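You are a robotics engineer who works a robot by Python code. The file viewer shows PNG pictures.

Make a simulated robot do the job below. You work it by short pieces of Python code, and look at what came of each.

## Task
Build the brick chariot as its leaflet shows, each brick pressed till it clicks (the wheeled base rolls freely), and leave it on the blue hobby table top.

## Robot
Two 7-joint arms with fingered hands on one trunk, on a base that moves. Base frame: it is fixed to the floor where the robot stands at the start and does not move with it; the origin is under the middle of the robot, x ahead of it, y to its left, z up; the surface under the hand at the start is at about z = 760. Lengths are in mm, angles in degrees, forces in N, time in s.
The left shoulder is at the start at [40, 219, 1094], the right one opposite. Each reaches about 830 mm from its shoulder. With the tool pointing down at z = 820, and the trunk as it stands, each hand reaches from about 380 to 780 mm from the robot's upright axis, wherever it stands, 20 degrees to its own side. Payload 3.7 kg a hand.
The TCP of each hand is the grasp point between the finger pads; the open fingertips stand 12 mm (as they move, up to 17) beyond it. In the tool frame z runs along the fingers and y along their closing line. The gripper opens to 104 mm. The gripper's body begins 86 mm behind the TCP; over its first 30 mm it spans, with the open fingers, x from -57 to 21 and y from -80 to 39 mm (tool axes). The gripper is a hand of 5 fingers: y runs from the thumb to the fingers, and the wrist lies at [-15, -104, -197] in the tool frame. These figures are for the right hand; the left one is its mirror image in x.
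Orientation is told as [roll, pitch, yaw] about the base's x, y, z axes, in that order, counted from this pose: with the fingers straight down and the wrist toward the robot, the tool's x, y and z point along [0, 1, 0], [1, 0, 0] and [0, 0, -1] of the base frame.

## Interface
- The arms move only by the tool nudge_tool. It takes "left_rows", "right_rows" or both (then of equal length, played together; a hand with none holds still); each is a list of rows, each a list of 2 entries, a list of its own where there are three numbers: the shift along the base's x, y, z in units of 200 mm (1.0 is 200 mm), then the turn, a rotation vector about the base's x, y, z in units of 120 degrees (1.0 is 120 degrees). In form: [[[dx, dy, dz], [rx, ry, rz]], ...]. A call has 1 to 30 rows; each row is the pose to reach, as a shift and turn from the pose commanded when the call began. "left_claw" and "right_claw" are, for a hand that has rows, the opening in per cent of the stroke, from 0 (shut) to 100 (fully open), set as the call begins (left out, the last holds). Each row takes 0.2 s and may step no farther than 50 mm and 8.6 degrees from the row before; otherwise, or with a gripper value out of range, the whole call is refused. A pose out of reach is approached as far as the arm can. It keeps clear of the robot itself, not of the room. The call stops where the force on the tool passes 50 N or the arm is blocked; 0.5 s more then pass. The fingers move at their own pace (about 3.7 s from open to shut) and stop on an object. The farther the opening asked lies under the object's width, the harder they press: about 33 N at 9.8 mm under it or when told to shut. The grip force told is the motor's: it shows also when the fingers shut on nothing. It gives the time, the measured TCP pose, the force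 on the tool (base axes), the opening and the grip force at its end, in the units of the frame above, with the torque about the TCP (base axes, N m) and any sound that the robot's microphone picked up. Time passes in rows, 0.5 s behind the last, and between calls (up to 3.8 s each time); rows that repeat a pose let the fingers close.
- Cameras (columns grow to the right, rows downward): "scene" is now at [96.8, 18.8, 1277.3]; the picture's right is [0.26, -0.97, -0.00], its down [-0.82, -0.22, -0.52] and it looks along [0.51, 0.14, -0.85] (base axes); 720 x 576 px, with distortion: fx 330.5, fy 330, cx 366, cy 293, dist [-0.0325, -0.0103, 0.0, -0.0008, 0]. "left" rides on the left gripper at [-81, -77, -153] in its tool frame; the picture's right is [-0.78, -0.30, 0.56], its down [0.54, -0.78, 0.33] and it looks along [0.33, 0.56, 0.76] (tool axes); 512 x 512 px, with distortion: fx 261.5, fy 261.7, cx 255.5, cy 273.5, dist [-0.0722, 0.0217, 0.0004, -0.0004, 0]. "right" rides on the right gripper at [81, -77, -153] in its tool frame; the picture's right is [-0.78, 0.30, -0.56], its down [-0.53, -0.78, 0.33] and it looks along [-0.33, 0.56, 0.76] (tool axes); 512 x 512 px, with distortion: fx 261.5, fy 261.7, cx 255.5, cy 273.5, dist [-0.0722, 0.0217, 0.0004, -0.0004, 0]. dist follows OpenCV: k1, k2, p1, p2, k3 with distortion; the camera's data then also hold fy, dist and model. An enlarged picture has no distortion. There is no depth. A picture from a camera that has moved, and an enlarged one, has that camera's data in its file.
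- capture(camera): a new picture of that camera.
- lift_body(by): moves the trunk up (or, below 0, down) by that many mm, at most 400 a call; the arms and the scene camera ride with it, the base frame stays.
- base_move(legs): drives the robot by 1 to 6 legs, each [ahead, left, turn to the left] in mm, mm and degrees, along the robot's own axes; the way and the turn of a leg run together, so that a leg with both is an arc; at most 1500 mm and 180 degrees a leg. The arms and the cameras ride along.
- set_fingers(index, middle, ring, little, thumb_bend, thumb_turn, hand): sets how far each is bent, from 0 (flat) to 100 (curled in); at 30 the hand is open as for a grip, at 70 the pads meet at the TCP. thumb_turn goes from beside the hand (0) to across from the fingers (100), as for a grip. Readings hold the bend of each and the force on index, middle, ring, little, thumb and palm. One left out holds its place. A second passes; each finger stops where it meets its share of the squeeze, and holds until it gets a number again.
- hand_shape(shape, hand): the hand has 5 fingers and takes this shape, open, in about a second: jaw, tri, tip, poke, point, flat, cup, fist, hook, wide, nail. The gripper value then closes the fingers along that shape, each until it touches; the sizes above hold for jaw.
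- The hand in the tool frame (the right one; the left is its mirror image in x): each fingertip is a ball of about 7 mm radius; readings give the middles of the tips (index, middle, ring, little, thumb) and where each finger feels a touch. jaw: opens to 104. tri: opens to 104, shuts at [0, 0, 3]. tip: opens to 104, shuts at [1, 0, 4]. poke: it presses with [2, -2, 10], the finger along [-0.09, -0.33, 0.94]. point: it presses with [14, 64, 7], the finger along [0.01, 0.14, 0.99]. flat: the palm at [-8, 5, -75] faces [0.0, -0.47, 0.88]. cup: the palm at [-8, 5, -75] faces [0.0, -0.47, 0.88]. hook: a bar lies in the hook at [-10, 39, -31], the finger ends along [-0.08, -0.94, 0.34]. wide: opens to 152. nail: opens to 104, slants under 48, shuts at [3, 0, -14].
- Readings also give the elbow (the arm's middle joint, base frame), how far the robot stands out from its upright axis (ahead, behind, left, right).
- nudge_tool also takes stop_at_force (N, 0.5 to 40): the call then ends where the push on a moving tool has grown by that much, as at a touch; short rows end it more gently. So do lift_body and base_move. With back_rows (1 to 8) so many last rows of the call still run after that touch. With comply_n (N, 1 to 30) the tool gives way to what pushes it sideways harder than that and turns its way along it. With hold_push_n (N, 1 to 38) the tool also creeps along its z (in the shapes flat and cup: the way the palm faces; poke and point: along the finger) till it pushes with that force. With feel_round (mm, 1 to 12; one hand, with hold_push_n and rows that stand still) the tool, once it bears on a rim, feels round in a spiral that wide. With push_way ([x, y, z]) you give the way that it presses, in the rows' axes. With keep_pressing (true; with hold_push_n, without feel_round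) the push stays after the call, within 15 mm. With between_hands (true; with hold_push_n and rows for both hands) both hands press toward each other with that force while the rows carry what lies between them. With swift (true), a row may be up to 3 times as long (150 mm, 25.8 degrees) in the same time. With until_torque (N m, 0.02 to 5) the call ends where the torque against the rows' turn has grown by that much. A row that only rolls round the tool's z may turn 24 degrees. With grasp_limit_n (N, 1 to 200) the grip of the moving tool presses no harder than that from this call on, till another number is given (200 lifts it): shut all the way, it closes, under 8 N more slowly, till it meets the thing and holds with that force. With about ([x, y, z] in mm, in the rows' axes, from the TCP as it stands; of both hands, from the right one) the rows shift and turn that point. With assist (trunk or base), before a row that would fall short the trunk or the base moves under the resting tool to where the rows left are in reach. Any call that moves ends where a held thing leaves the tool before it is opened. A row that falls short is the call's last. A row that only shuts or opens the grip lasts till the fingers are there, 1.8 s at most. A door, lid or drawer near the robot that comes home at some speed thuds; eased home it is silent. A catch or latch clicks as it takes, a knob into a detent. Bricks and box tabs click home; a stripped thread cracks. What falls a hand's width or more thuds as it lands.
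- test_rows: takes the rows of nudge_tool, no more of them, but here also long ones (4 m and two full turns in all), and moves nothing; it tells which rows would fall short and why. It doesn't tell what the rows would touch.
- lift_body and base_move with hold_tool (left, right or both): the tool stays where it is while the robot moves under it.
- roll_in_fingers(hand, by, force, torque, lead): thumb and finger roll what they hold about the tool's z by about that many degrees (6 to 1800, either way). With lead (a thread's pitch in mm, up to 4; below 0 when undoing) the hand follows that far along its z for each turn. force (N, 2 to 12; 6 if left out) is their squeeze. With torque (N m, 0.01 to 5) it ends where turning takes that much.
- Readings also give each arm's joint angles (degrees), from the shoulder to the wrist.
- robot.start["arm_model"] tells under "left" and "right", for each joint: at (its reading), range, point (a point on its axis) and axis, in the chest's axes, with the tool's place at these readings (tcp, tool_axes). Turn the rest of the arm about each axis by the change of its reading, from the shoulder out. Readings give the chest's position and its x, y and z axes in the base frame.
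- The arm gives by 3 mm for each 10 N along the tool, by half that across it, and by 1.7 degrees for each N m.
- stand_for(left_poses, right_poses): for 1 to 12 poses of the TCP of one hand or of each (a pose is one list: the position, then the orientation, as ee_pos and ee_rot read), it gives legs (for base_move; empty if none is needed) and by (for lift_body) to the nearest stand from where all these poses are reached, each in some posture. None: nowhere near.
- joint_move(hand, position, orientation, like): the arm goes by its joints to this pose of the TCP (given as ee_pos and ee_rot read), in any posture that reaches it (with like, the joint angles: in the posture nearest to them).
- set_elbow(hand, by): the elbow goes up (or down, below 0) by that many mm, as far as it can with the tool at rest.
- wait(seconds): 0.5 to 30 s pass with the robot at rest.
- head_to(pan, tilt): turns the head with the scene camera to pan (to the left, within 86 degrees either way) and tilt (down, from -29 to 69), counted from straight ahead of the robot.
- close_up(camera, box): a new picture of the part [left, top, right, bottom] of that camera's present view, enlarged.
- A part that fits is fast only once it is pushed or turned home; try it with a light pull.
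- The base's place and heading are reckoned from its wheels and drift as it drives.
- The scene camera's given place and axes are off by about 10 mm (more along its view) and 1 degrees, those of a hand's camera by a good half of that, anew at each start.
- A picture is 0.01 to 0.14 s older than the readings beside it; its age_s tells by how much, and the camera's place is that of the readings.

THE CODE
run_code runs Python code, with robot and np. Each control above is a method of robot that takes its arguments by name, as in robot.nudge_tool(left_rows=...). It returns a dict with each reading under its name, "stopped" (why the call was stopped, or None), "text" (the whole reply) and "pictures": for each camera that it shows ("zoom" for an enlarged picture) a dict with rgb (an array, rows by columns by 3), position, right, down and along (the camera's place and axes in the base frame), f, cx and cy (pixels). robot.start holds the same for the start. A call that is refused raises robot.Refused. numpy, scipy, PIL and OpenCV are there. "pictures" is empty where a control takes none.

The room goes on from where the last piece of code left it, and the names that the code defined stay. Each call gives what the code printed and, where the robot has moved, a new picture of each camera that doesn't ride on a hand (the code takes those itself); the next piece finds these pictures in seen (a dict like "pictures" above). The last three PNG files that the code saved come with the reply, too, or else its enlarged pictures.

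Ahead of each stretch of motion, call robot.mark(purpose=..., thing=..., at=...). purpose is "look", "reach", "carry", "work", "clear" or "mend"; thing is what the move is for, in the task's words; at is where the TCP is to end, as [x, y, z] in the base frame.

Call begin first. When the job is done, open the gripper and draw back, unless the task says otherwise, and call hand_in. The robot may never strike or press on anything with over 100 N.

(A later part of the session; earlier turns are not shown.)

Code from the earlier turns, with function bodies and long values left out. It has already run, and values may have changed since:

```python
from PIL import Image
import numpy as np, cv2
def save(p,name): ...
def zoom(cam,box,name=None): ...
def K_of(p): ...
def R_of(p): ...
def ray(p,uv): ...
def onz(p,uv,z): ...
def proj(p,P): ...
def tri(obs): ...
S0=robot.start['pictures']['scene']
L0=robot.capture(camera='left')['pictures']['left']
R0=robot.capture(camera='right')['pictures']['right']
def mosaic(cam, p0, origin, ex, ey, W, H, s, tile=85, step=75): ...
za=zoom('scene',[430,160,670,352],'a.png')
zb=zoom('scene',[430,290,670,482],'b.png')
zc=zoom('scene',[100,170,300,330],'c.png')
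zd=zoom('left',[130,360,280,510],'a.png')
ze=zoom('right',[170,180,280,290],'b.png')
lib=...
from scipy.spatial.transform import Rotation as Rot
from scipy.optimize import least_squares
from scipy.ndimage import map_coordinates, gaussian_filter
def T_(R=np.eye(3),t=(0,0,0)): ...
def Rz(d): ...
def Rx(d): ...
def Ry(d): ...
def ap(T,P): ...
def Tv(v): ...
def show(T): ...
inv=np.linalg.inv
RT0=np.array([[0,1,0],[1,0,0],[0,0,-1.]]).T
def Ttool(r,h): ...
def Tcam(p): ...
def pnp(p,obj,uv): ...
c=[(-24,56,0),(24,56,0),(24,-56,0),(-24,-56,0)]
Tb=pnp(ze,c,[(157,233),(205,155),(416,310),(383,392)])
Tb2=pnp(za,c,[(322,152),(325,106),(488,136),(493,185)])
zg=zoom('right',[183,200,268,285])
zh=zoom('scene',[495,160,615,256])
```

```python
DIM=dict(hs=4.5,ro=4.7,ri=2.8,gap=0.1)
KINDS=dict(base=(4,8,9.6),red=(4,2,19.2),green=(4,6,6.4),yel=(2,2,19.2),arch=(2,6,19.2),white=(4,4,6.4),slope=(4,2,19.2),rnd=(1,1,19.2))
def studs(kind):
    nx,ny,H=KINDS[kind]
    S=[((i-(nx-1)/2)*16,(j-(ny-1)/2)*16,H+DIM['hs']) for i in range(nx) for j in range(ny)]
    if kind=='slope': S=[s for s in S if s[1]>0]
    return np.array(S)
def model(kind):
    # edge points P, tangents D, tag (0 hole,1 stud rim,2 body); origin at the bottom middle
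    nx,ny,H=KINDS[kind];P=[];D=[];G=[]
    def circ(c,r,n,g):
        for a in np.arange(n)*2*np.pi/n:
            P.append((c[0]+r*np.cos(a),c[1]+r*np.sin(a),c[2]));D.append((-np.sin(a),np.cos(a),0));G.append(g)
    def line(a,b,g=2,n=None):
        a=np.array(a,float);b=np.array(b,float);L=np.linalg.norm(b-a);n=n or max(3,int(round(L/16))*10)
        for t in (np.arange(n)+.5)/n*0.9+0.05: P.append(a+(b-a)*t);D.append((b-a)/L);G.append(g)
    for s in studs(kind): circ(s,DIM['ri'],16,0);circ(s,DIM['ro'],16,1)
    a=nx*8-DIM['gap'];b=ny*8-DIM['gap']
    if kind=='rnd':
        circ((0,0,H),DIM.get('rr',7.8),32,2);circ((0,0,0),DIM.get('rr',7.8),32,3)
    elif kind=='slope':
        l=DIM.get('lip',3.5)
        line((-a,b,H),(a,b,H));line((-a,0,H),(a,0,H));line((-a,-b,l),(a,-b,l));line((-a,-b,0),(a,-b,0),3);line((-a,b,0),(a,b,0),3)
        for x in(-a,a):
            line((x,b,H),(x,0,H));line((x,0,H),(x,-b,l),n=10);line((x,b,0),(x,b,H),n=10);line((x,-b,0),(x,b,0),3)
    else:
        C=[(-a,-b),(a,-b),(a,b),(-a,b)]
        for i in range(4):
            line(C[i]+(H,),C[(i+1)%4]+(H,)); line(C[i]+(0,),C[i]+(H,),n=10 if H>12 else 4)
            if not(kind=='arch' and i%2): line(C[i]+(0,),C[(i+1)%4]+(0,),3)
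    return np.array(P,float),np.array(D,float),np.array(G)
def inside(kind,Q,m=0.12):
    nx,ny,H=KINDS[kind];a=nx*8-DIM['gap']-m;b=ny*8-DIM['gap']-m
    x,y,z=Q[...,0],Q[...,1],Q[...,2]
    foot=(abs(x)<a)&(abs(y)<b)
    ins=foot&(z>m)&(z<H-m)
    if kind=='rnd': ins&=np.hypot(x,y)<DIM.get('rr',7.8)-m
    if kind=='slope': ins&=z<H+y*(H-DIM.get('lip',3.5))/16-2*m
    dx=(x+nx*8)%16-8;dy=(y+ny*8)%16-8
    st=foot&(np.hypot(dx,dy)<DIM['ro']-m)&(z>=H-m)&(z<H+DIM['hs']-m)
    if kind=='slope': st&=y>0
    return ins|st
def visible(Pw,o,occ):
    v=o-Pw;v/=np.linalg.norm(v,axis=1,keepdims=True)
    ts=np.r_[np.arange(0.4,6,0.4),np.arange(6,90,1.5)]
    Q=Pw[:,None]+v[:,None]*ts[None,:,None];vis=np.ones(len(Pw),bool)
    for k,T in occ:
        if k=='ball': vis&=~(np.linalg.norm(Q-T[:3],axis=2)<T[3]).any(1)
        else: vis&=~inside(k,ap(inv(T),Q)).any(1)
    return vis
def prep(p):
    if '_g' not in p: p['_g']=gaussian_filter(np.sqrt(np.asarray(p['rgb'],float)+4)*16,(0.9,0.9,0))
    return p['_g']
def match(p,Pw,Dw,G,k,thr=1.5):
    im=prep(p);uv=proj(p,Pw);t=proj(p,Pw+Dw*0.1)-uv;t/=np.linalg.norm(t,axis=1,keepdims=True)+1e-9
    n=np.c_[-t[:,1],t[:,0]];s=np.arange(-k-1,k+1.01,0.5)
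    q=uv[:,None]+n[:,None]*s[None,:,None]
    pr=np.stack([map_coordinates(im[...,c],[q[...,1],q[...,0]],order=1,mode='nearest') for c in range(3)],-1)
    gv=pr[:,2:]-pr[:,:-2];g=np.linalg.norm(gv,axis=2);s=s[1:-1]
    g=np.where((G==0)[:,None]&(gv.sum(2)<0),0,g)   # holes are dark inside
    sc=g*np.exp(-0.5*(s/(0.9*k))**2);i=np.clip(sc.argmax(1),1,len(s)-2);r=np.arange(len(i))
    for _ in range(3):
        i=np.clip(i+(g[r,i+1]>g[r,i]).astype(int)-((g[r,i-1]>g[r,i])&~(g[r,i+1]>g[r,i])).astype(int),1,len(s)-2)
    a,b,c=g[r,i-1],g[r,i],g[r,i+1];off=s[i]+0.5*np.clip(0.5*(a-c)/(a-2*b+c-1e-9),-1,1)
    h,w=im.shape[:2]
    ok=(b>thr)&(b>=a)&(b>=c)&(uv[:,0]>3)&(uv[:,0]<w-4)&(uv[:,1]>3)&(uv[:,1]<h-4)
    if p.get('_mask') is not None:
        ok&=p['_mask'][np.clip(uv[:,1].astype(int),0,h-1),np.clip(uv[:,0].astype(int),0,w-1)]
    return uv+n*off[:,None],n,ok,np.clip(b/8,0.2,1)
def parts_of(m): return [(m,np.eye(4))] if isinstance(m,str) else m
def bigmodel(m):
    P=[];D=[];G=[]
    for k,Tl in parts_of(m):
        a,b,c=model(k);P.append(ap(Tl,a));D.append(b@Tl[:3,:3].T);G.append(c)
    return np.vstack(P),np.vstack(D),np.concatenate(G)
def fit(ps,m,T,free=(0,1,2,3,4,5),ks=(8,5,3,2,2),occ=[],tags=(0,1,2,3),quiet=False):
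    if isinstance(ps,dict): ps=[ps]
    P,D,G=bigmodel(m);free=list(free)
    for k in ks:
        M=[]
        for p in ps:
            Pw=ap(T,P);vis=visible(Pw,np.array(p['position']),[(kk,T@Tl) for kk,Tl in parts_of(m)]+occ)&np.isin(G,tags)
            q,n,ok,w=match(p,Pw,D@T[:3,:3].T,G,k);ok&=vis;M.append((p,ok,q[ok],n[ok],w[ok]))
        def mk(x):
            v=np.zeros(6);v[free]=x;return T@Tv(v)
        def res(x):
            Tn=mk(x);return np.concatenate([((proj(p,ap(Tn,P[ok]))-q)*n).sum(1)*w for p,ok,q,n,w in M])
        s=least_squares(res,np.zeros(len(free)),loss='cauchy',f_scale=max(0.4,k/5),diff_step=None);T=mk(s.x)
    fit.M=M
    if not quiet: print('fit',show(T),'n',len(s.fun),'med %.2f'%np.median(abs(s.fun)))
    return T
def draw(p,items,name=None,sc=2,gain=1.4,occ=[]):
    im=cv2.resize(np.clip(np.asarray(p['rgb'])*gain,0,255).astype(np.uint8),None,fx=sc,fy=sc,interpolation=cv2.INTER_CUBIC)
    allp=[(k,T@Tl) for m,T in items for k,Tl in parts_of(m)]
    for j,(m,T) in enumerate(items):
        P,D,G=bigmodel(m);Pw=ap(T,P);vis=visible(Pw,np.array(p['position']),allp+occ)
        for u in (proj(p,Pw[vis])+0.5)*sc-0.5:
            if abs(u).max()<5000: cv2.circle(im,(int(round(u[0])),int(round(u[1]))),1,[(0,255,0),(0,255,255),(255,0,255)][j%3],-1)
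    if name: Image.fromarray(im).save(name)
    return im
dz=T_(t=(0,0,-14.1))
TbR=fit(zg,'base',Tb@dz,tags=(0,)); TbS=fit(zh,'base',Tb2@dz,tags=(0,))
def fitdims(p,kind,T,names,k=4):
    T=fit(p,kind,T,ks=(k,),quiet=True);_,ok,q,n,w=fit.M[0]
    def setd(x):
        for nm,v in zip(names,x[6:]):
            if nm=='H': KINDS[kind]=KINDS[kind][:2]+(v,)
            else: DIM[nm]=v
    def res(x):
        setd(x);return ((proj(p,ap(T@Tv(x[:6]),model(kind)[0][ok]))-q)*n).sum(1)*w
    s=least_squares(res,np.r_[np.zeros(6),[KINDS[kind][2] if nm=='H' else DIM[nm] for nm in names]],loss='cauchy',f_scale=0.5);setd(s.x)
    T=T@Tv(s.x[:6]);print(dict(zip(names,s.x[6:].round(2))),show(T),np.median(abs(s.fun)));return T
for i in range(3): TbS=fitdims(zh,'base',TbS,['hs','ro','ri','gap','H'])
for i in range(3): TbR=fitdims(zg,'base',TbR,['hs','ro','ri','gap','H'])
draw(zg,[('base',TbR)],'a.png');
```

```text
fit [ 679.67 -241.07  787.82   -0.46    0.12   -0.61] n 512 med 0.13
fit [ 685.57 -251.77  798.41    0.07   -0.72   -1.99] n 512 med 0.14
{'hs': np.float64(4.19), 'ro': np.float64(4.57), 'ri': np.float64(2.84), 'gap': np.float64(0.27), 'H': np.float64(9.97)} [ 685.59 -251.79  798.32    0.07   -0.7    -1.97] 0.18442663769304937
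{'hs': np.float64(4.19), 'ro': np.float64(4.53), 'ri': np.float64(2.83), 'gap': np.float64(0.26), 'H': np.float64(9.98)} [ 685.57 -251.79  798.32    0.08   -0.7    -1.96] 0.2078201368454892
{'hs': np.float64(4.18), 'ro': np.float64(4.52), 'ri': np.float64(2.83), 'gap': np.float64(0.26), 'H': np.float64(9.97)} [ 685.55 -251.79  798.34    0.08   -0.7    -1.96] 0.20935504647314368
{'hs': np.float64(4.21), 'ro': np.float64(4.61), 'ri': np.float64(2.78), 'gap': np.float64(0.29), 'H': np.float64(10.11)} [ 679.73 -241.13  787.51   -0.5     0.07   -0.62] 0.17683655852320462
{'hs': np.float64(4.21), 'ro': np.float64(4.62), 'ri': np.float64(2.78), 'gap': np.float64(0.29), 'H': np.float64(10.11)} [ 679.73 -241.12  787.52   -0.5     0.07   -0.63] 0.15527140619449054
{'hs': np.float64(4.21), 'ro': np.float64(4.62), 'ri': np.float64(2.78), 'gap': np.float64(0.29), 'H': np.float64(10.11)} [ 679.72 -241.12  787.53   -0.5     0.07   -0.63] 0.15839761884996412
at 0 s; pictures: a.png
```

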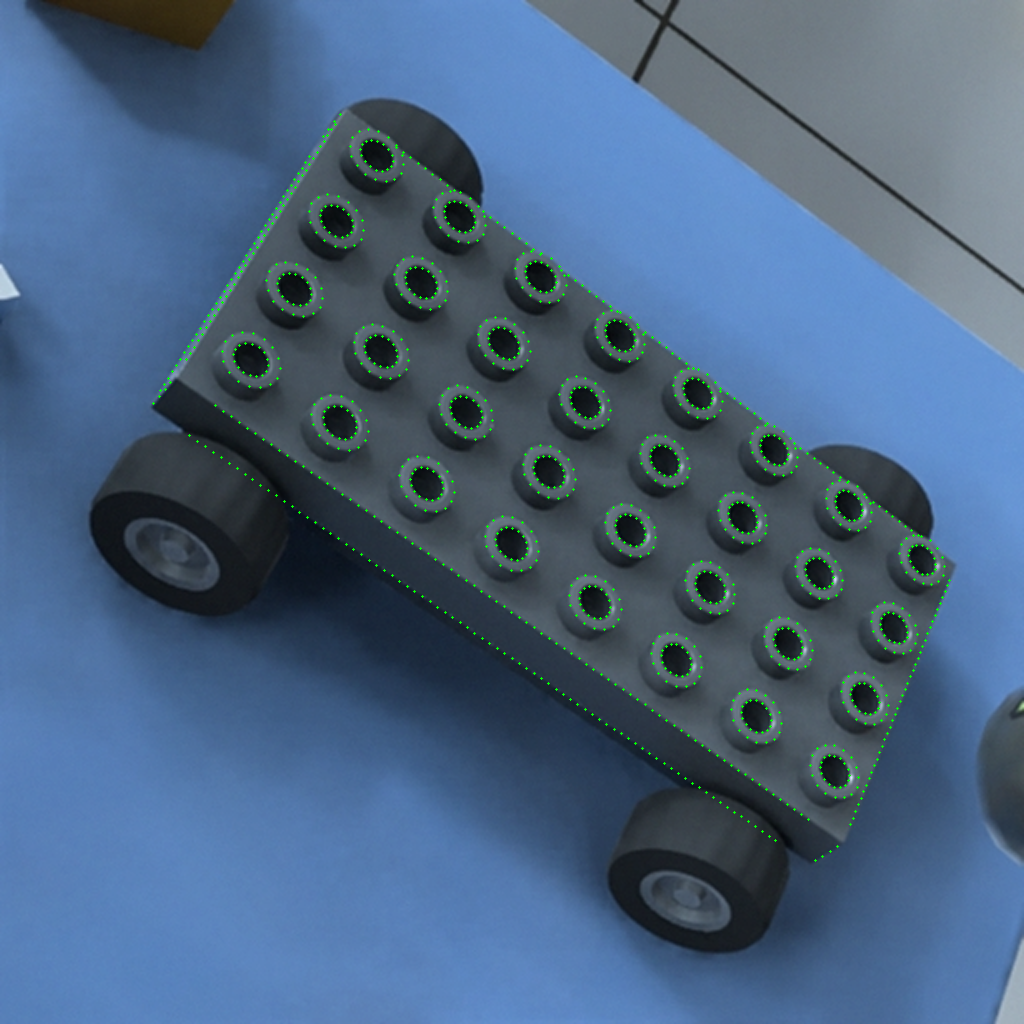

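```python
DIM.update(hs=4.4,ro=4.65,ri=2.8,gap=0.15);KINDS['base']=(4,8,9.6)
def boxfor(p,Pw,cam,mar=8):
    uv=proj(p,Pw);h,w=p['rgb'].shape[:2];lo=uv.min(0)-mar;hi=uv.max(0)+mar;c=(lo+hi)/2
    s=min(1,max((hi-lo)[0]/w,(hi-lo)[1]/h,1/6));bw,bh=s*w,s*h
    x0=np.clip(c[0]-bw/2,0,w-bw);y0=np.clip(c[1]-bh/2,0,h-bh)
    return [int(x0),int(y0),int(x0+bw),int(y0+bh)]
def flat(p,kind,idx,uv,z0):
    S=studs(kind)[idx];W=onz(p,uv,z0+S[0,2]).reshape(-1,3)
    if len(W)>1:
        a=S[:,:2]-S[:,:2].mean(0);b=W[:,:2]-W[:,:2].mean(0)
        th=np.degrees(np.arctan2((a[:,0]*b[:,1]-a[:,1]*b[:,0]).sum(),(a*b).sum()))
    else: th=0
    return T_(Rz(th),W.mean(0)-Rz(th)@S.mean(0))
zs=778
g={}
g['y1']=('yel',flat(za,'yel',[0,3],[(256,82),(233,69)],zs))
g['white']=('white',flat(za,'white',[0,15],[(494,431),(447,340)],zs))
g['sl1']=('slope',flat(za,'slope',[0,3],[(114,381),(131,323)],zs))
g['y2']=('yel',flat(zb,'yel',[0,3],[(555,198),(519,165)],zs))
g['sl2']=('slope',flat(zb,'slope',[0,3],[(572,319),(475,308)],zs))
g['r1']=('rnd',flat(zb,'rnd',[0],[(78,147)],zs))
g['y3']=('yel',flat(zc,'yel',[0,3],[(292,349),(257,338)],zs))
g['r2']=('rnd',flat(zc,'rnd',[0],[(262,438)],zs))
ZS={};TS={};ims=[]
for n,(k,T) in g.items():
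    ZS[n]=zoom('scene',boxfor(S0,ap(T,model(k)[0]),'scene'))
    T=fit(ZS[n],k,T,free=(0,1,2,5) if k!='rnd' else (0,1),tags=(0,),quiet=True)
    print(n,end=' ');TS[n]=fit(ZS[n],k,T,free=(0,1,2,5) if k!='rnd' else (0,1),ks=(3,2),tags=(0,1,2))
    im=draw(ZS[n],[(k,TS[n])],sc=1.5);c=(proj(ZS[n],ap(TS[n],[0,0,10]))[0]*1.5).astype(int)
    ims.append(cv2.getRectSubPix(im,(440,440),(float(c[0]),float(c[1]))))
Image.fromarray(np.vstack([np.hstack(ims[:4]),np.hstack(ims[4:])])).save('a.png')
```

```text
y1 fit [ 748.11 -146.4   776.91    0.      0.     22.99] n 226 med 0.25
white fit [ 505.23 -292.67  775.39    0.      0.    -26.66] n 663 med 0.32
sl1 fit [462.28 -85.31 778.23   0.     0.    -7.47] n 289 med 0.50
y2 fit [ 380.19 -315.62  772.43    0.      0.      3.1 ] n 232 med 0.29
sl2 fit [ 310.54 -298.81  771.16    0.      0.     98.95] n 252 med 0.24
r1 fit [332.18 -65.96 778.     0.     0.     0.  ] n 62 med 0.28
y3 fit [353.39 457.26 768.79   0.     0.    38.51] n 229 med 0.36
r2 fit [295.37 422.44 778.     0.     0.     0.  ] n 60 med 0.42
at 0 s; pictures: a.png
```

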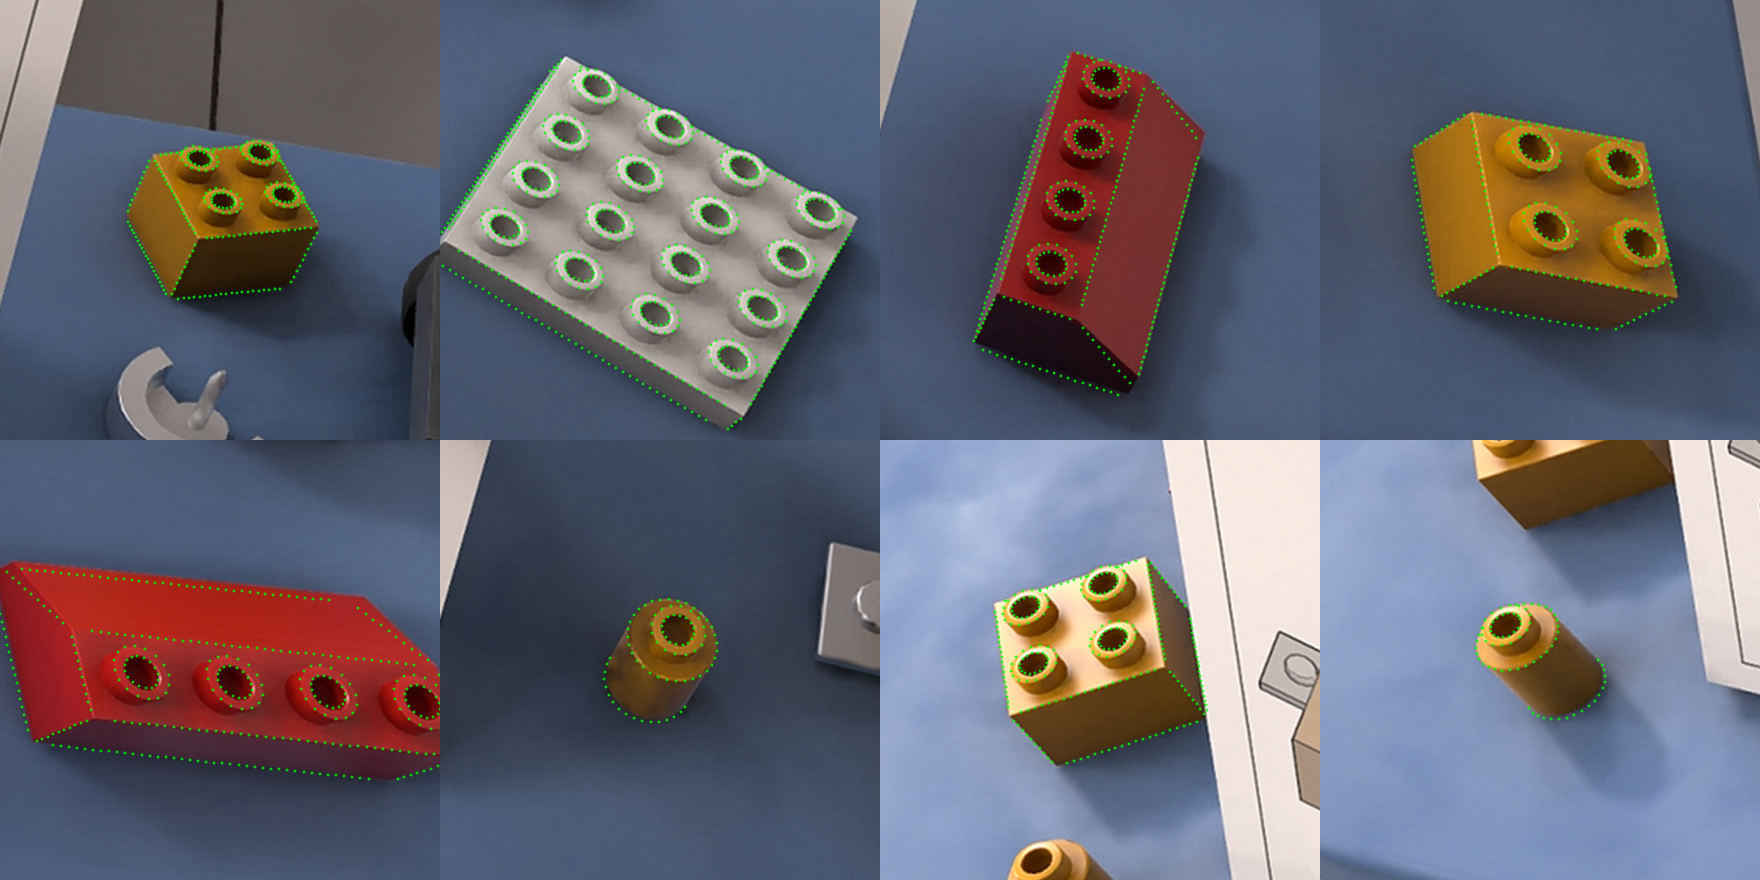

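```python
KINDS['white']=(4,4,9.6);KINDS['green']=(4,6,9.6);DIM['lip']=5.5
T=TS['white']@T_(t=(0,0,-3.2))
for i in range(2): T=fitdims(ZS['white'],'white',T,['H','hs'])
TS['white']=T;KINDS['white']=(4,4,9.6)
for i in range(2): TS['sl2']=fitdims(ZS['sl2'],'slope',TS['sl2'],['lip','hs'])
for i in range(2): TS['sl1']=fitdims(ZS['sl1'],'slope',TS['sl1'],['lip','hs'])
for i in range(2): TS['y2']=fitdims(ZS['y2'],'yel',TS['y2'],['H','hs','gap'])
KINDS['yel']=(2,2,19.2);DIM.update(hs=4.4,gap=0.15)
KN={n:k for n,(k,T) in g.items()};KN.update(base='base',redA='red',redB='red',arch='arch',green='green')
TS['base']=fit(zh,'base',TbS);ZS['base']=zh
for n in ['y1','white','sl1','y2','sl2','y3']:
    print(n,end=' ');TS[n]=fit(ZS[n],KN[n],TS[n],ks=(3,2))
TR_={'base':fit(zg,'base',TbR)};ZR={'base':zg}
C=TR_['base']@inv(TS['base']);ims=[]
for n in ['y1','white','sl1','y2','sl2']:
    T=C@TS[n];k=KN[n];ZR[n]=zoom('right',boxfor(R0,ap(T,model(k)[0]),'right'))
    T=fit(ZR[n],k,T,free=(0,1),ks=(14,10,6),quiet=True)
    print(n,end=' ');TR_[n]=fit(ZR[n],k,T,ks=(4,3,2)); print('   pred',show(C@TS[n]))
    im=draw(ZR[n],[(k,TR_[n])],sc=1);ims.append(im)
Image.fromarray(np.hstack(ims)).save('a.png')
```

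```text
{'H': np.float64(8.0), 'hs': np.float64(4.14)} [ 506.9  -293.94  772.12    0.18   -0.61  -26.5 ] 0.281026002097433
{'H': np.float64(7.4), 'hs': np.float64(4.13)} [ 507.03 -294.05  772.56    0.18   -0.63  -26.5 ] 0.295730188869767
{'lip': np.float64(6.89), 'hs': np.float64(4.25)} [ 312.12 -301.1   768.18   -0.7     0.52   98.78] 0.19524905551446642
{'lip': np.float64(6.79), 'hs': np.float64(4.25)} [ 312.07 -301.    768.32   -0.73    0.48   98.79] 0.19959913688862024
{'lip': np.float64(6.85), 'hs': np.float64(4.18)} [466.69 -86.43 772.97  -0.07  -0.51  -7.4 ] 0.23489074985818661
{'lip': np.float64(6.84), 'hs': np.float64(4.19)} [466.93 -86.48 772.67  -0.05  -0.55  -7.41] 0.26391758335751003
{'H': np.float64(18.84), 'hs': np.float64(4.26), 'gap': np.float64(0.26)} [ 380.1  -315.37  773.42   -0.39   -0.66    3.25] 0.16426039601095466
{'H': np.float64(18.82), 'hs': np.float64(4.25), 'gap': np.float64(0.26)} [ 379.87 -315.11  773.81   -0.36   -0.63    3.27] 0.16748966505741075
fit [ 685.98 -251.98  798.17    0.03   -0.69   -2.02] n 1331 med 0.18
y1 fit [ 756.56 -148.61  771.08   -0.92   -0.94   22.98] n 268 med 0.20
white fit [ 512.22 -297.72  766.64    0.73   -1.32  -26.27] n 383 med 0.44
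sl1 fit [467.24 -86.58 772.22  -0.12  -0.64  -7.38] n 363 med 0.26
y2 fit [ 382.76 -318.55  768.61   -0.77   -0.9     3.26] n 274 med 0.20
sl2 fit [ 312.33 -301.4   767.7    -0.8     0.65   98.75] n 367 med 0.20
y3 fit [354.65 458.96 767.06  -0.57  -0.93  38.03] n 272 med 0.24
fit [ 679.91 -241.18  787.63   -0.53    0.12   -0.65] n 1327 med 0.18
y1 fit [ 743.84 -134.18  760.13   -0.55   -0.15   24.53] n 269 med 0.20
   pred [ 747.61 -136.43  758.56   -1.08    0.04   24.34]
white fit [ 501.59 -287.76  762.29   -0.97   -0.15  -25.14] n 746 med 0.30
   pred [ 506.85 -291.32  759.06   -0.11   -0.81  -24.9 ]
sl1 fit [456.21 -80.77 763.89  -0.5    0.03  -6.06] n 355 med 0.18
   pred [456.94 -81.25 763.33  -0.75   0.12  -6.02]
y2 fit [ 375.82 -313.01  766.37   -1.3     0.35    4.67] n 245 med 0.18
   pred [ 377.97 -315.19  763.1    -1.25   -0.04    4.62]
sl2 fit [ 305.22 -298.04  764.97    0.23    0.98  100.42] n 358 med 0.25
   pred [ 307.14 -299.71  763.07    0.1     1.05  100.12]
at 0 s; pictures: none, as the robot has not moved
```

```python
KINDS['white']=(4,4,6.4);KINDS['green']=(4,6,6.4);DIM.update(hs=4.2,gap=0.25,lip=6.8,ro=4.6)
T=TS['white']
for i in range(3): T=fitdims(ZS['white'],'white',T,['H'])
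KINDS['white']=(4,4,6.4)
for n in ['base','y1','white','sl1','y2','sl2','y3']:
    if n=='white': TS[n]=T;TR_[n]=TR_[n]@T_(t=(0,0,3.2))
    print(n,end=' ');TS[n]=fit(ZS[n],KN[n],TS[n],ks=(3,2),tags=(0,1,2))
    if n in TR_: print('     R',end=' ');TR_[n]=fit(ZR[n],KN[n],TR_[n],ks=(3,2),tags=(0,1,2))
TL={};ZL={}
for n,k,idx,uv in [('redA','red',[0,7],[(326,279),(275,218)]),('arch','arch',[0,11],[(206,209),(148,326)])]:
    T=flat(zd,k,idx,uv,765);ZL[n]=zoom('left',boxfor(L0,ap(T,model(k)[0]),'left'))
    print(show(T));TL[n]=T
Image.fromarray(np.hstack([draw(ZL[n],[(KN[n],TL[n])],sc=1.5,gain=1) for n in TL]+[draw(ZR['white'],[('white',TR_['white'])],sc=1.5,gain=0.8)])).save('a.png')
```

```text
{'H': np.float64(5.99)} [ 506.04 -293.3   775.09    0.24   -0.57  -26.48] 0.2143166604526341
{'H': np.float64(5.95)} [ 505.94 -293.22  775.25    0.25   -0.59  -26.48] 0.2630322427226238
{'H': np.float64(5.96)} [ 505.94 -293.22  775.24    0.25   -0.58  -26.48] 0.2600843614537548
base fit [ 685.58 -251.79  798.68    0.06   -0.69   -1.99] n 1222 med 0.15
     R fit [ 679.7  -241.09  788.06   -0.47    0.12   -0.62] n 1231 med 0.15
y1 fit [ 749.32 -146.73  776.4    -0.55   -0.68   23.  ] n 227 med 0.21
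     R fit [ 740.84 -134.29  763.27   -0.47    0.16   24.53] n 228 med 0.18
white fit [ 505.74 -293.06  775.03    0.28   -0.53  -26.47] n 630 med 0.23
     R fit [ 501.18 -287.2   766.86   -0.62    0.    -25.08] n 676 med 0.23
sl1 fit [465.54 -86.19 774.43  -0.32  -0.47  -7.47] n 305 med 0.20
     R fit [456.   -81.01 764.89  -0.67  -0.04  -6.08] n 296 med 0.28
y2 fit [ 380.04 -315.29  773.17   -0.33   -0.68    3.3 ] n 235 med 0.18
     R fit [ 375.71 -311.67  769.06   -0.62    0.35    4.67] n 230 med 0.21
sl2 fit [ 310.28 -298.16  772.4    -0.73    0.1    98.9 ] n 307 med 0.18
     R fit [ 305.51 -297.39  766.62   -0.01    0.78  100.41] n 298 med 0.28
y3 fit [353.01 456.15 770.24  -0.57  -0.84  38.11] n 231 med 0.21
[571.01 403.4  765.     0.     0.    17.83]
[588.94 505.04 765.     0.     0.    48.06]
at 0 s; pictures: none, as the robot has not moved
```

View /workdir/runs/start0/a.png

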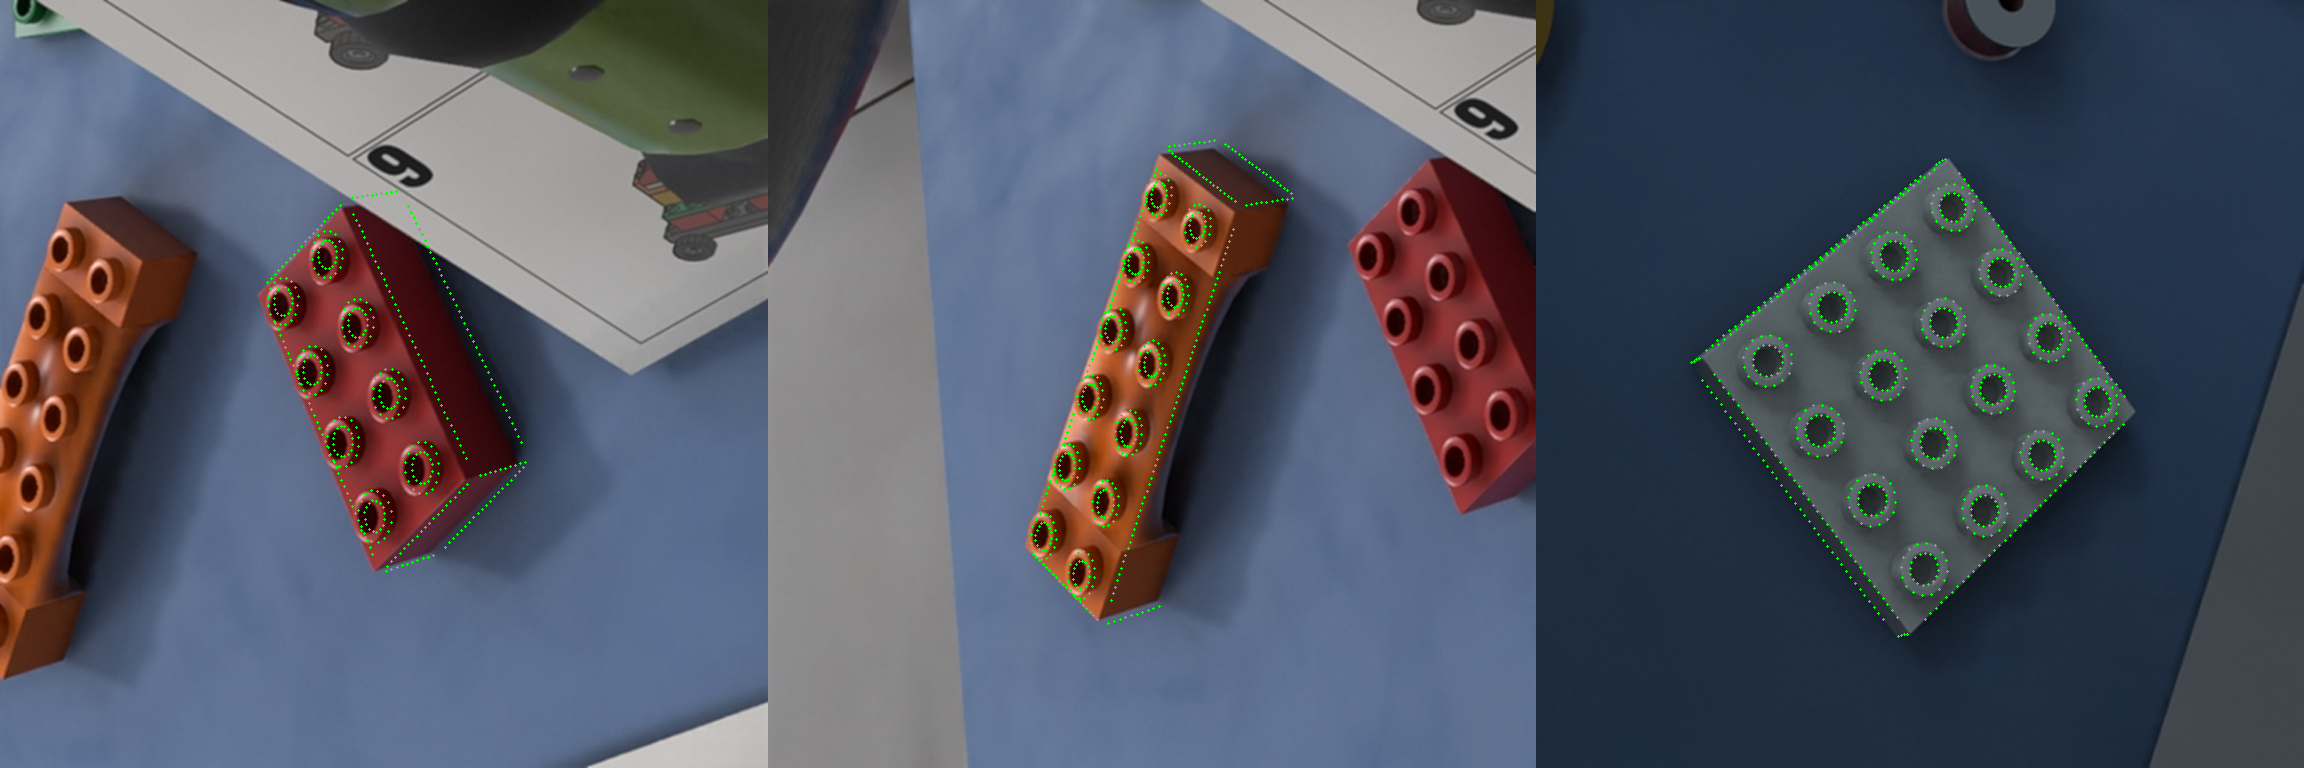

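```python
for n in ['redA','arch']:
    T=fit(ZL[n],KN[n],TL[n],free=(0,1,2,5),tags=(0,),quiet=True);print(n,end=' ');TL[n]=fit(ZL[n],KN[n],T,ks=(3,2,2),tags=(0,1,2))
n='y1';ZL[n]=zoom('left',boxfor(L0,ap(TR_[n],model('yel')[0]),'left'))
T=fit(ZL[n],'yel',T_(t=(2,11,0))@TR_[n],free=(0,1),ks=(14,10,6,4),quiet=True);TL[n]=fit(ZL[n],'yel',T,ks=(4,3,2,2),tags=(0,1,2))
draw(ZL[n],[('yel',TL[n])],'a.png',sc=1)
ims=[]
for h,p in (('left',L0),('right',R0)):
    rr=[robot.capture(camera=h) for i in range(3)]
    print(list(rr[0].keys()))
    tips=np.array(robot.start[h+'_fingertips']);W=ap(Ttool(robot.start,h),tips)
    for sel in ([0,1,2],[4]):
        z=zoom(h,boxfor(p,W[sel],h));im=np.clip(z['rgb']*1.5,0,255).astype(np.uint8)
        for w in W[sel]:
            v=w-z['position'];d=np.linalg.norm(v);v/=d;a=np.cross(v,[0,0,1]);a/=np.linalg.norm(a);b=np.cross(v,a)
            for t in np.arange(0,6.28,.15):
                u=proj(z,w+7*(a*np.cos(t)+b*np.sin(t)))[0];cv2.circle(im,(int(u[0]),int(u[1])),1,(255,0,0),-1)
        ims.append(im)
Image.fromarray(np.vstack([np.hstack(ims[:2]),np.hstack(ims[2:])])).save('b.png')
```

```text
redA fit [572.03 415.27 753.78   0.2   -0.13  17.64] n 386 med 0.21
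arch fit [590.78 518.61 754.56   0.25  -0.58  47.93] n 483 med 0.21
fit [ 748.62 -128.68  751.81    0.11   -0.     23.71] n 231 med 0.16
['stopped', 'text', 'taken', 'pictures']
['stopped', 'text', 'taken', 'pictures']
at 0 s; pictures: a.png, b.png
```

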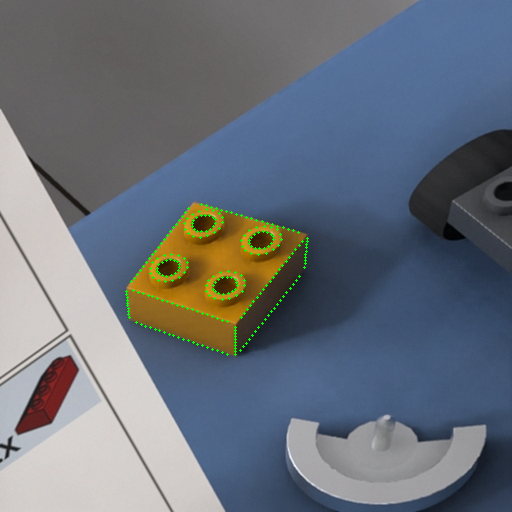

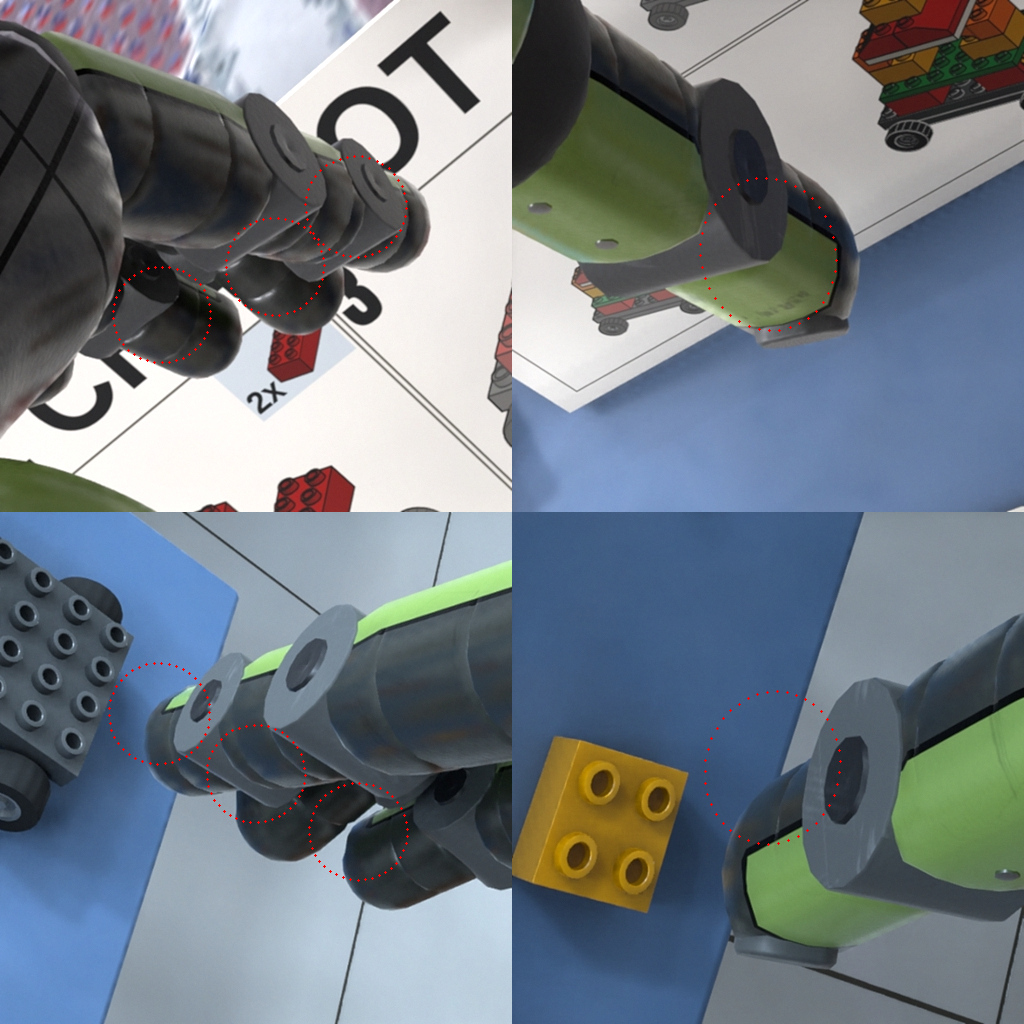

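```python
TIPN=np.array([[6,59,3],[-11,59,4],[-28,60,0],[-43,57,-19],[0,-59.6,2.]])
TIPOBS=[]
for h,p,pix in (('left',L0,[[(381,222),(296,286),(194,329)],[(279,268)]]),('right',R0,[[(196,746-512),(286,813-512),(392,861-512)],[(280,886-512)]])):
    tips=np.array(robot.start[h+'_fingertips']);W=ap(Ttool(robot.start,h),tips)
    Wn=ap(Ttool(robot.start,h),TIPN*([-1,1,1] if h=='left' else [1,1,1]))
    for sel,px in zip(([0,1,2],[4]),pix):
        z=zoom(h,boxfor(p,W[sel],h))
        for i,u in zip(sel,px):
            TIPOBS.append((h,ap(inv(Tcam(z)),Wn[i]),R_of(z)@ray(z,u)[0],0.7 if i<4 else 1.0))
OBS=[]  # cam, stand, name, Tcam(raw), T object in camera
for cam,TT,ZZ in (('scene',TS,ZS),('right',TR_,ZR),('left',TL,ZL)):
    for n in TT:
        if KN[n]!='rnd': OBS.append((cam,0,n,Tcam(ZZ[n]),inv(Tcam(ZZ[n]))@TT[n]))
CAMS=['scene','left','right']
def bundle(zsig=2.0,z0=760):
    global CORR,ZT,HB,WP,DR
    names=sorted({o[2] for o in OBS});stands=sorted({o[1] for o in OBS}-{0})
    x0=[np.zeros(18),[760,24]]+[show(next(o[3]@o[4] for o in OBS if o[2]==n))[[0,1,5]] for n in names]+[np.zeros(3*len(stands))]
    x0=np.concatenate(x0)
    def un(x):
        C={c:Tv(x[6*i:6*i+6]) for i,c in enumerate(CAMS)}
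        W={n:T_(Rz(x[22+3*i]),(x[20+3*i],x[21+3*i],x[18]+(x[19] if n.startswith('base') else 0))) for i,n in enumerate(names)}
        k=20+3*len(names);D={s:T_(Rz(x[k+3*i+2]),(x[k+3*i],x[k+3*i+1],0)) for i,s in enumerate(stands)};D[0]=np.eye(4)
        return C,W,D
    def res(x):
        C,W,D=un(x);r=[x[:3]/10,x[3:6]/1,x[6:9]/6,x[9:12]/.6,x[12:15]/6,x[15:18]/.6,[(x[18]-z0)/zsig],x[20+3*len(names):]/np.tile([15,15,1.],len(stands))]
        for cam,s,n,Tc,To in OBS:
            P=inv(D[s]@Tc@C[cam])@W[n];d=np.linalg.norm(To[:3,3]);v=To[:3,3]/d;e=P[:3,3]-To[:3,3];al=e@v
            r+=[(e-al*v)/(0.3+d*0.0008),[al/(0.3+d*0.003)],np.degrees(Rot.from_matrix(P[:3,:3].T@To[:3,:3]).as_rotvec())/[.25,.25,.15]]
        for h,Pc,v,sg in TIPOBS:
            q=ap(inv(C[h]),Pc);r.append((q-(q@v)*v)/sg)
        return np.concatenate(r)
    s=least_squares(res,x0,loss='soft_l1',f_scale=1.5);CORR,WP,DR=un(s.x);ZT,HB=s.x[18:20]
    sd=np.sqrt(np.diag(inv(s.jac.T@s.jac)))
    for i,c in enumerate(CAMS): print(c,s.x[6*i:6*i+6],'+-',sd[6*i:6*i+6])
    print('table',ZT,sd[18],'base h',HB,'rms',np.sqrt(np.mean(s.fun**2)))
    return s
s=bundle()
for n in WP: print(n,show(WP[n]))
print(s.fun[-24:].reshape(-1,3))
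def corr(p,cam):
    q={k:v for k,v in p.items()};q['_raw']=Tcam(p);T=Tcam(p)@CORR[cam]
    q['position']=T[:3,3];q['right'],q['down'],q['along']=T[:3,0],T[:3,1],T[:3,2];return q
```

```text
scene [-1.72  0.93 10.75 -0.64 -0.79 -0.7 ] +- [1.97 1.63 1.42 0.09 0.14 0.2 ]
left [-3.85 -3.53 -5.02 -0.14  0.19 -0.34] +- [0.67 0.86 1.2  0.2  0.13 0.16]
right [-2.27 -5.2   9.12  0.07 -0.28  0.7 ] +- [0.61 0.74 1.31 0.16 0.11 0.17]
table 759.1429976761225 0.977874471423467 base h 22.12282841059019 rms 0.4365629282828889
arch [588.73 515.89 759.14   0.     0.    48.21]
base [ 688.47 -237.48  781.27    0.      0.     -1.  ]
redA [570.47 412.34 759.14   0.     0.    17.92]
sl1 [465.93 -75.68 759.14   0.     0.    -6.47]
sl2 [ 313.98 -290.61  759.14    0.      0.     99.95]
white [ 509.61 -282.11  759.14    0.      0.    -25.47]
y1 [ 749.63 -130.82  759.14    0.      0.     24.04]
y2 [ 384.   -306.3   759.14    0.      0.      4.28]
y3 [343.05 464.24 759.14   0.     0.    39.11]
[[-0.06 -0.34 -0.  ]
 [ 0.08 -0.    0.02]
 [-0.23  0.73 -0.04]
 [-0.19 -0.58  0.33]
 [-0.44 -0.09  0.04]
 [-0.42  0.31  0.06]
 [ 0.52  0.4  -0.1 ]
 [ 0.56 -0.54  0.39]]
at 0 s; pictures: 065_zoom.png, 066_zoom.png, 067_zoom.png
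```

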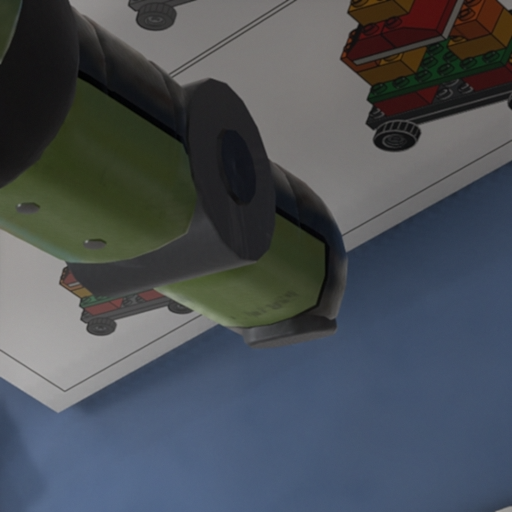

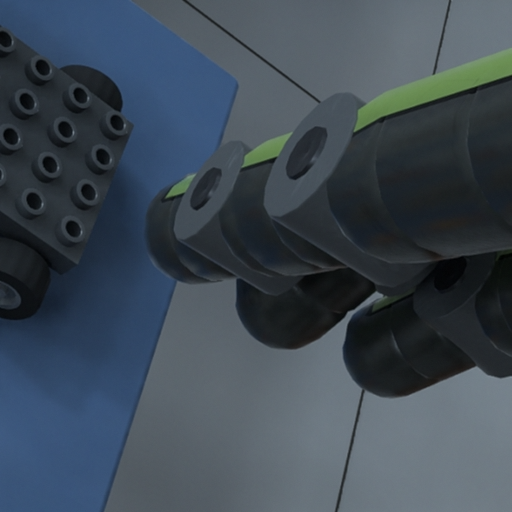

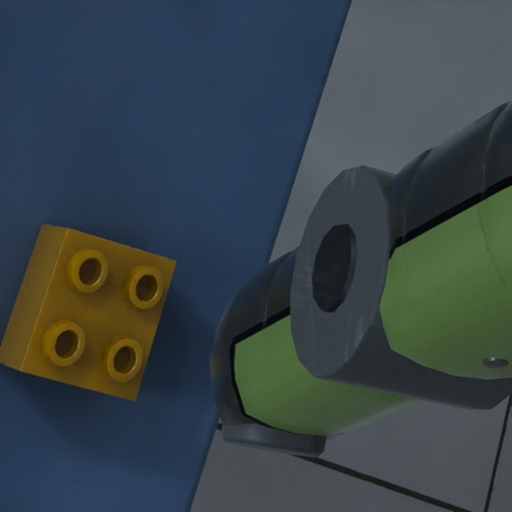

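```python
Sc,Lc,Rc=corr(S0,'scene'),corr(L0,'left'),corr(R0,'right')
print('char top right',tri([(Sc,(523,55)),(Lc,(368,121)),(Rc,(217,39))]))
print('char bot right',tri([(Sc,(478,233)),(Lc,(470,309)),(Rc,(118,232))]))
print('char bot left',onz(Lc,(252,433),760),'top left',onz(Sc,(276,33),1027))
print('char foot',onz(Rc,(166,162),760))
print('shut top right',tri([(Sc,(482,158)),(Rc,(41,257))]))
for z in (1000,1027,1040): print(z,onz(Sc,(482,158),z))
print('foot back R',tri([(Lc,(481,392)),(Rc,(41,257))]),'foot back L',onz(Lc,(237,481),761))
for n,uv in dict(fr=(649,447),br=(611,193),fl=(124,308),shutBL=(194,299),shutBR=(427,357)).items(): print(n,onz(Sc,uv,760))
print('left edge',onz(Lc,[(158,392),(166,511)],760))
for n in ('r1','r2'):
    p=corr(ZS[n],'scene');T=flat(p,'rnd',[0],proj(ZS[n],ap(TS[n],studs('rnd'))),ZT);WP[n]=T;print(n,show(T))
W0=dict(WP)
print('green corner',onz(corr(zd,'left'),(173,118),765))
for n,uv in dict(legR=(480,459),legL=(244,393),basefront=(380,428),baseR=(458,505),baseL=(300,458),stool=(703,333),stool2=(716,410),stool3=(716,460),dark=(690,572),rack=(635,158),rack2=(623,122)).items(): print(n,onz(Sc,uv,0))
print('wood cupboard',onz(Rc,[(286,511),(302,425),(385,415)],0))
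Image.fromarray(cv2.resize(np.clip(R0['rgb']*1.4,0,255).astype(np.uint8),None,fx=2,fy=2,interpolation=cv2.INTER_CUBIC)).save('a.png')
zoom('scene',[520,256,720,576],'b.png');
```

```text
char top right (array([ 740.63,  -56.71, 1021.68]), [1.3, 0.5, 1.1])
char bot right (array([588.96, -68.76, 761.74]), [0.1, 0.1, 0.0])
char bot left [553.56 346.32 760.  ] top left [ 697.97  355.18 1027.  ]
char foot [780.88 -52.5  760.  ]
shut top right (array([ 439.86,  -49.79, 1008.03]), [40.4, 40.4])
1000 [ 487.04  -18.39 1000.  ]
1027 [ 448.1   -14.35 1027.  ]
1040 [ 429.35  -12.4  1040.  ]
foot back R (array([492.89, -14.87, 767.7 ]), [0.3, 0.3]) foot back L [488.64 404.99 761.  ]
fr [ 254.76 -356.34  760.  ]
br [ 796.27 -349.26  760.  ]
fl [245.11 517.07 760.  ]
shutBL [296.95 402.85 760.  ]
shutBR [304.36 -18.24 760.  ]
left edge [[717.23 593.58 760.  ]
 [474.83 607.94 760.  ]]
r1 [335.   -58.83 759.14   0.     0.     0.  ]
r2 [289.65 436.5  759.14   0.     0.     0.  ]
green corner [683.22 520.78 765.  ]
legR [ 291.84 -326.15    0.  ]
legL [274.78 565.17   0.  ]
basefront [297.3   34.37   0.  ]
baseR [ 134.09 -273.29    0.  ]
baseL [124.75 275.69   0.  ]
stool [ 1035.06 -1230.88     0.  ]
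stool2 [  690.65 -1217.06     0.  ]
stool3 [  495.31 -1182.97     0.  ]
dark [  109.22 -1050.04     0.  ]
rack [ 2224.47 -1095.5      0.  ]
rack2 [ 2624.95 -1076.88     0.  ]
wood cupboard [[  194.44 -1210.17     0.  ]
 [  567.5  -1208.13     0.  ]
 [  836.64 -1936.46     0.  ]]
at 0 s; pictures: a.png, b.png
```

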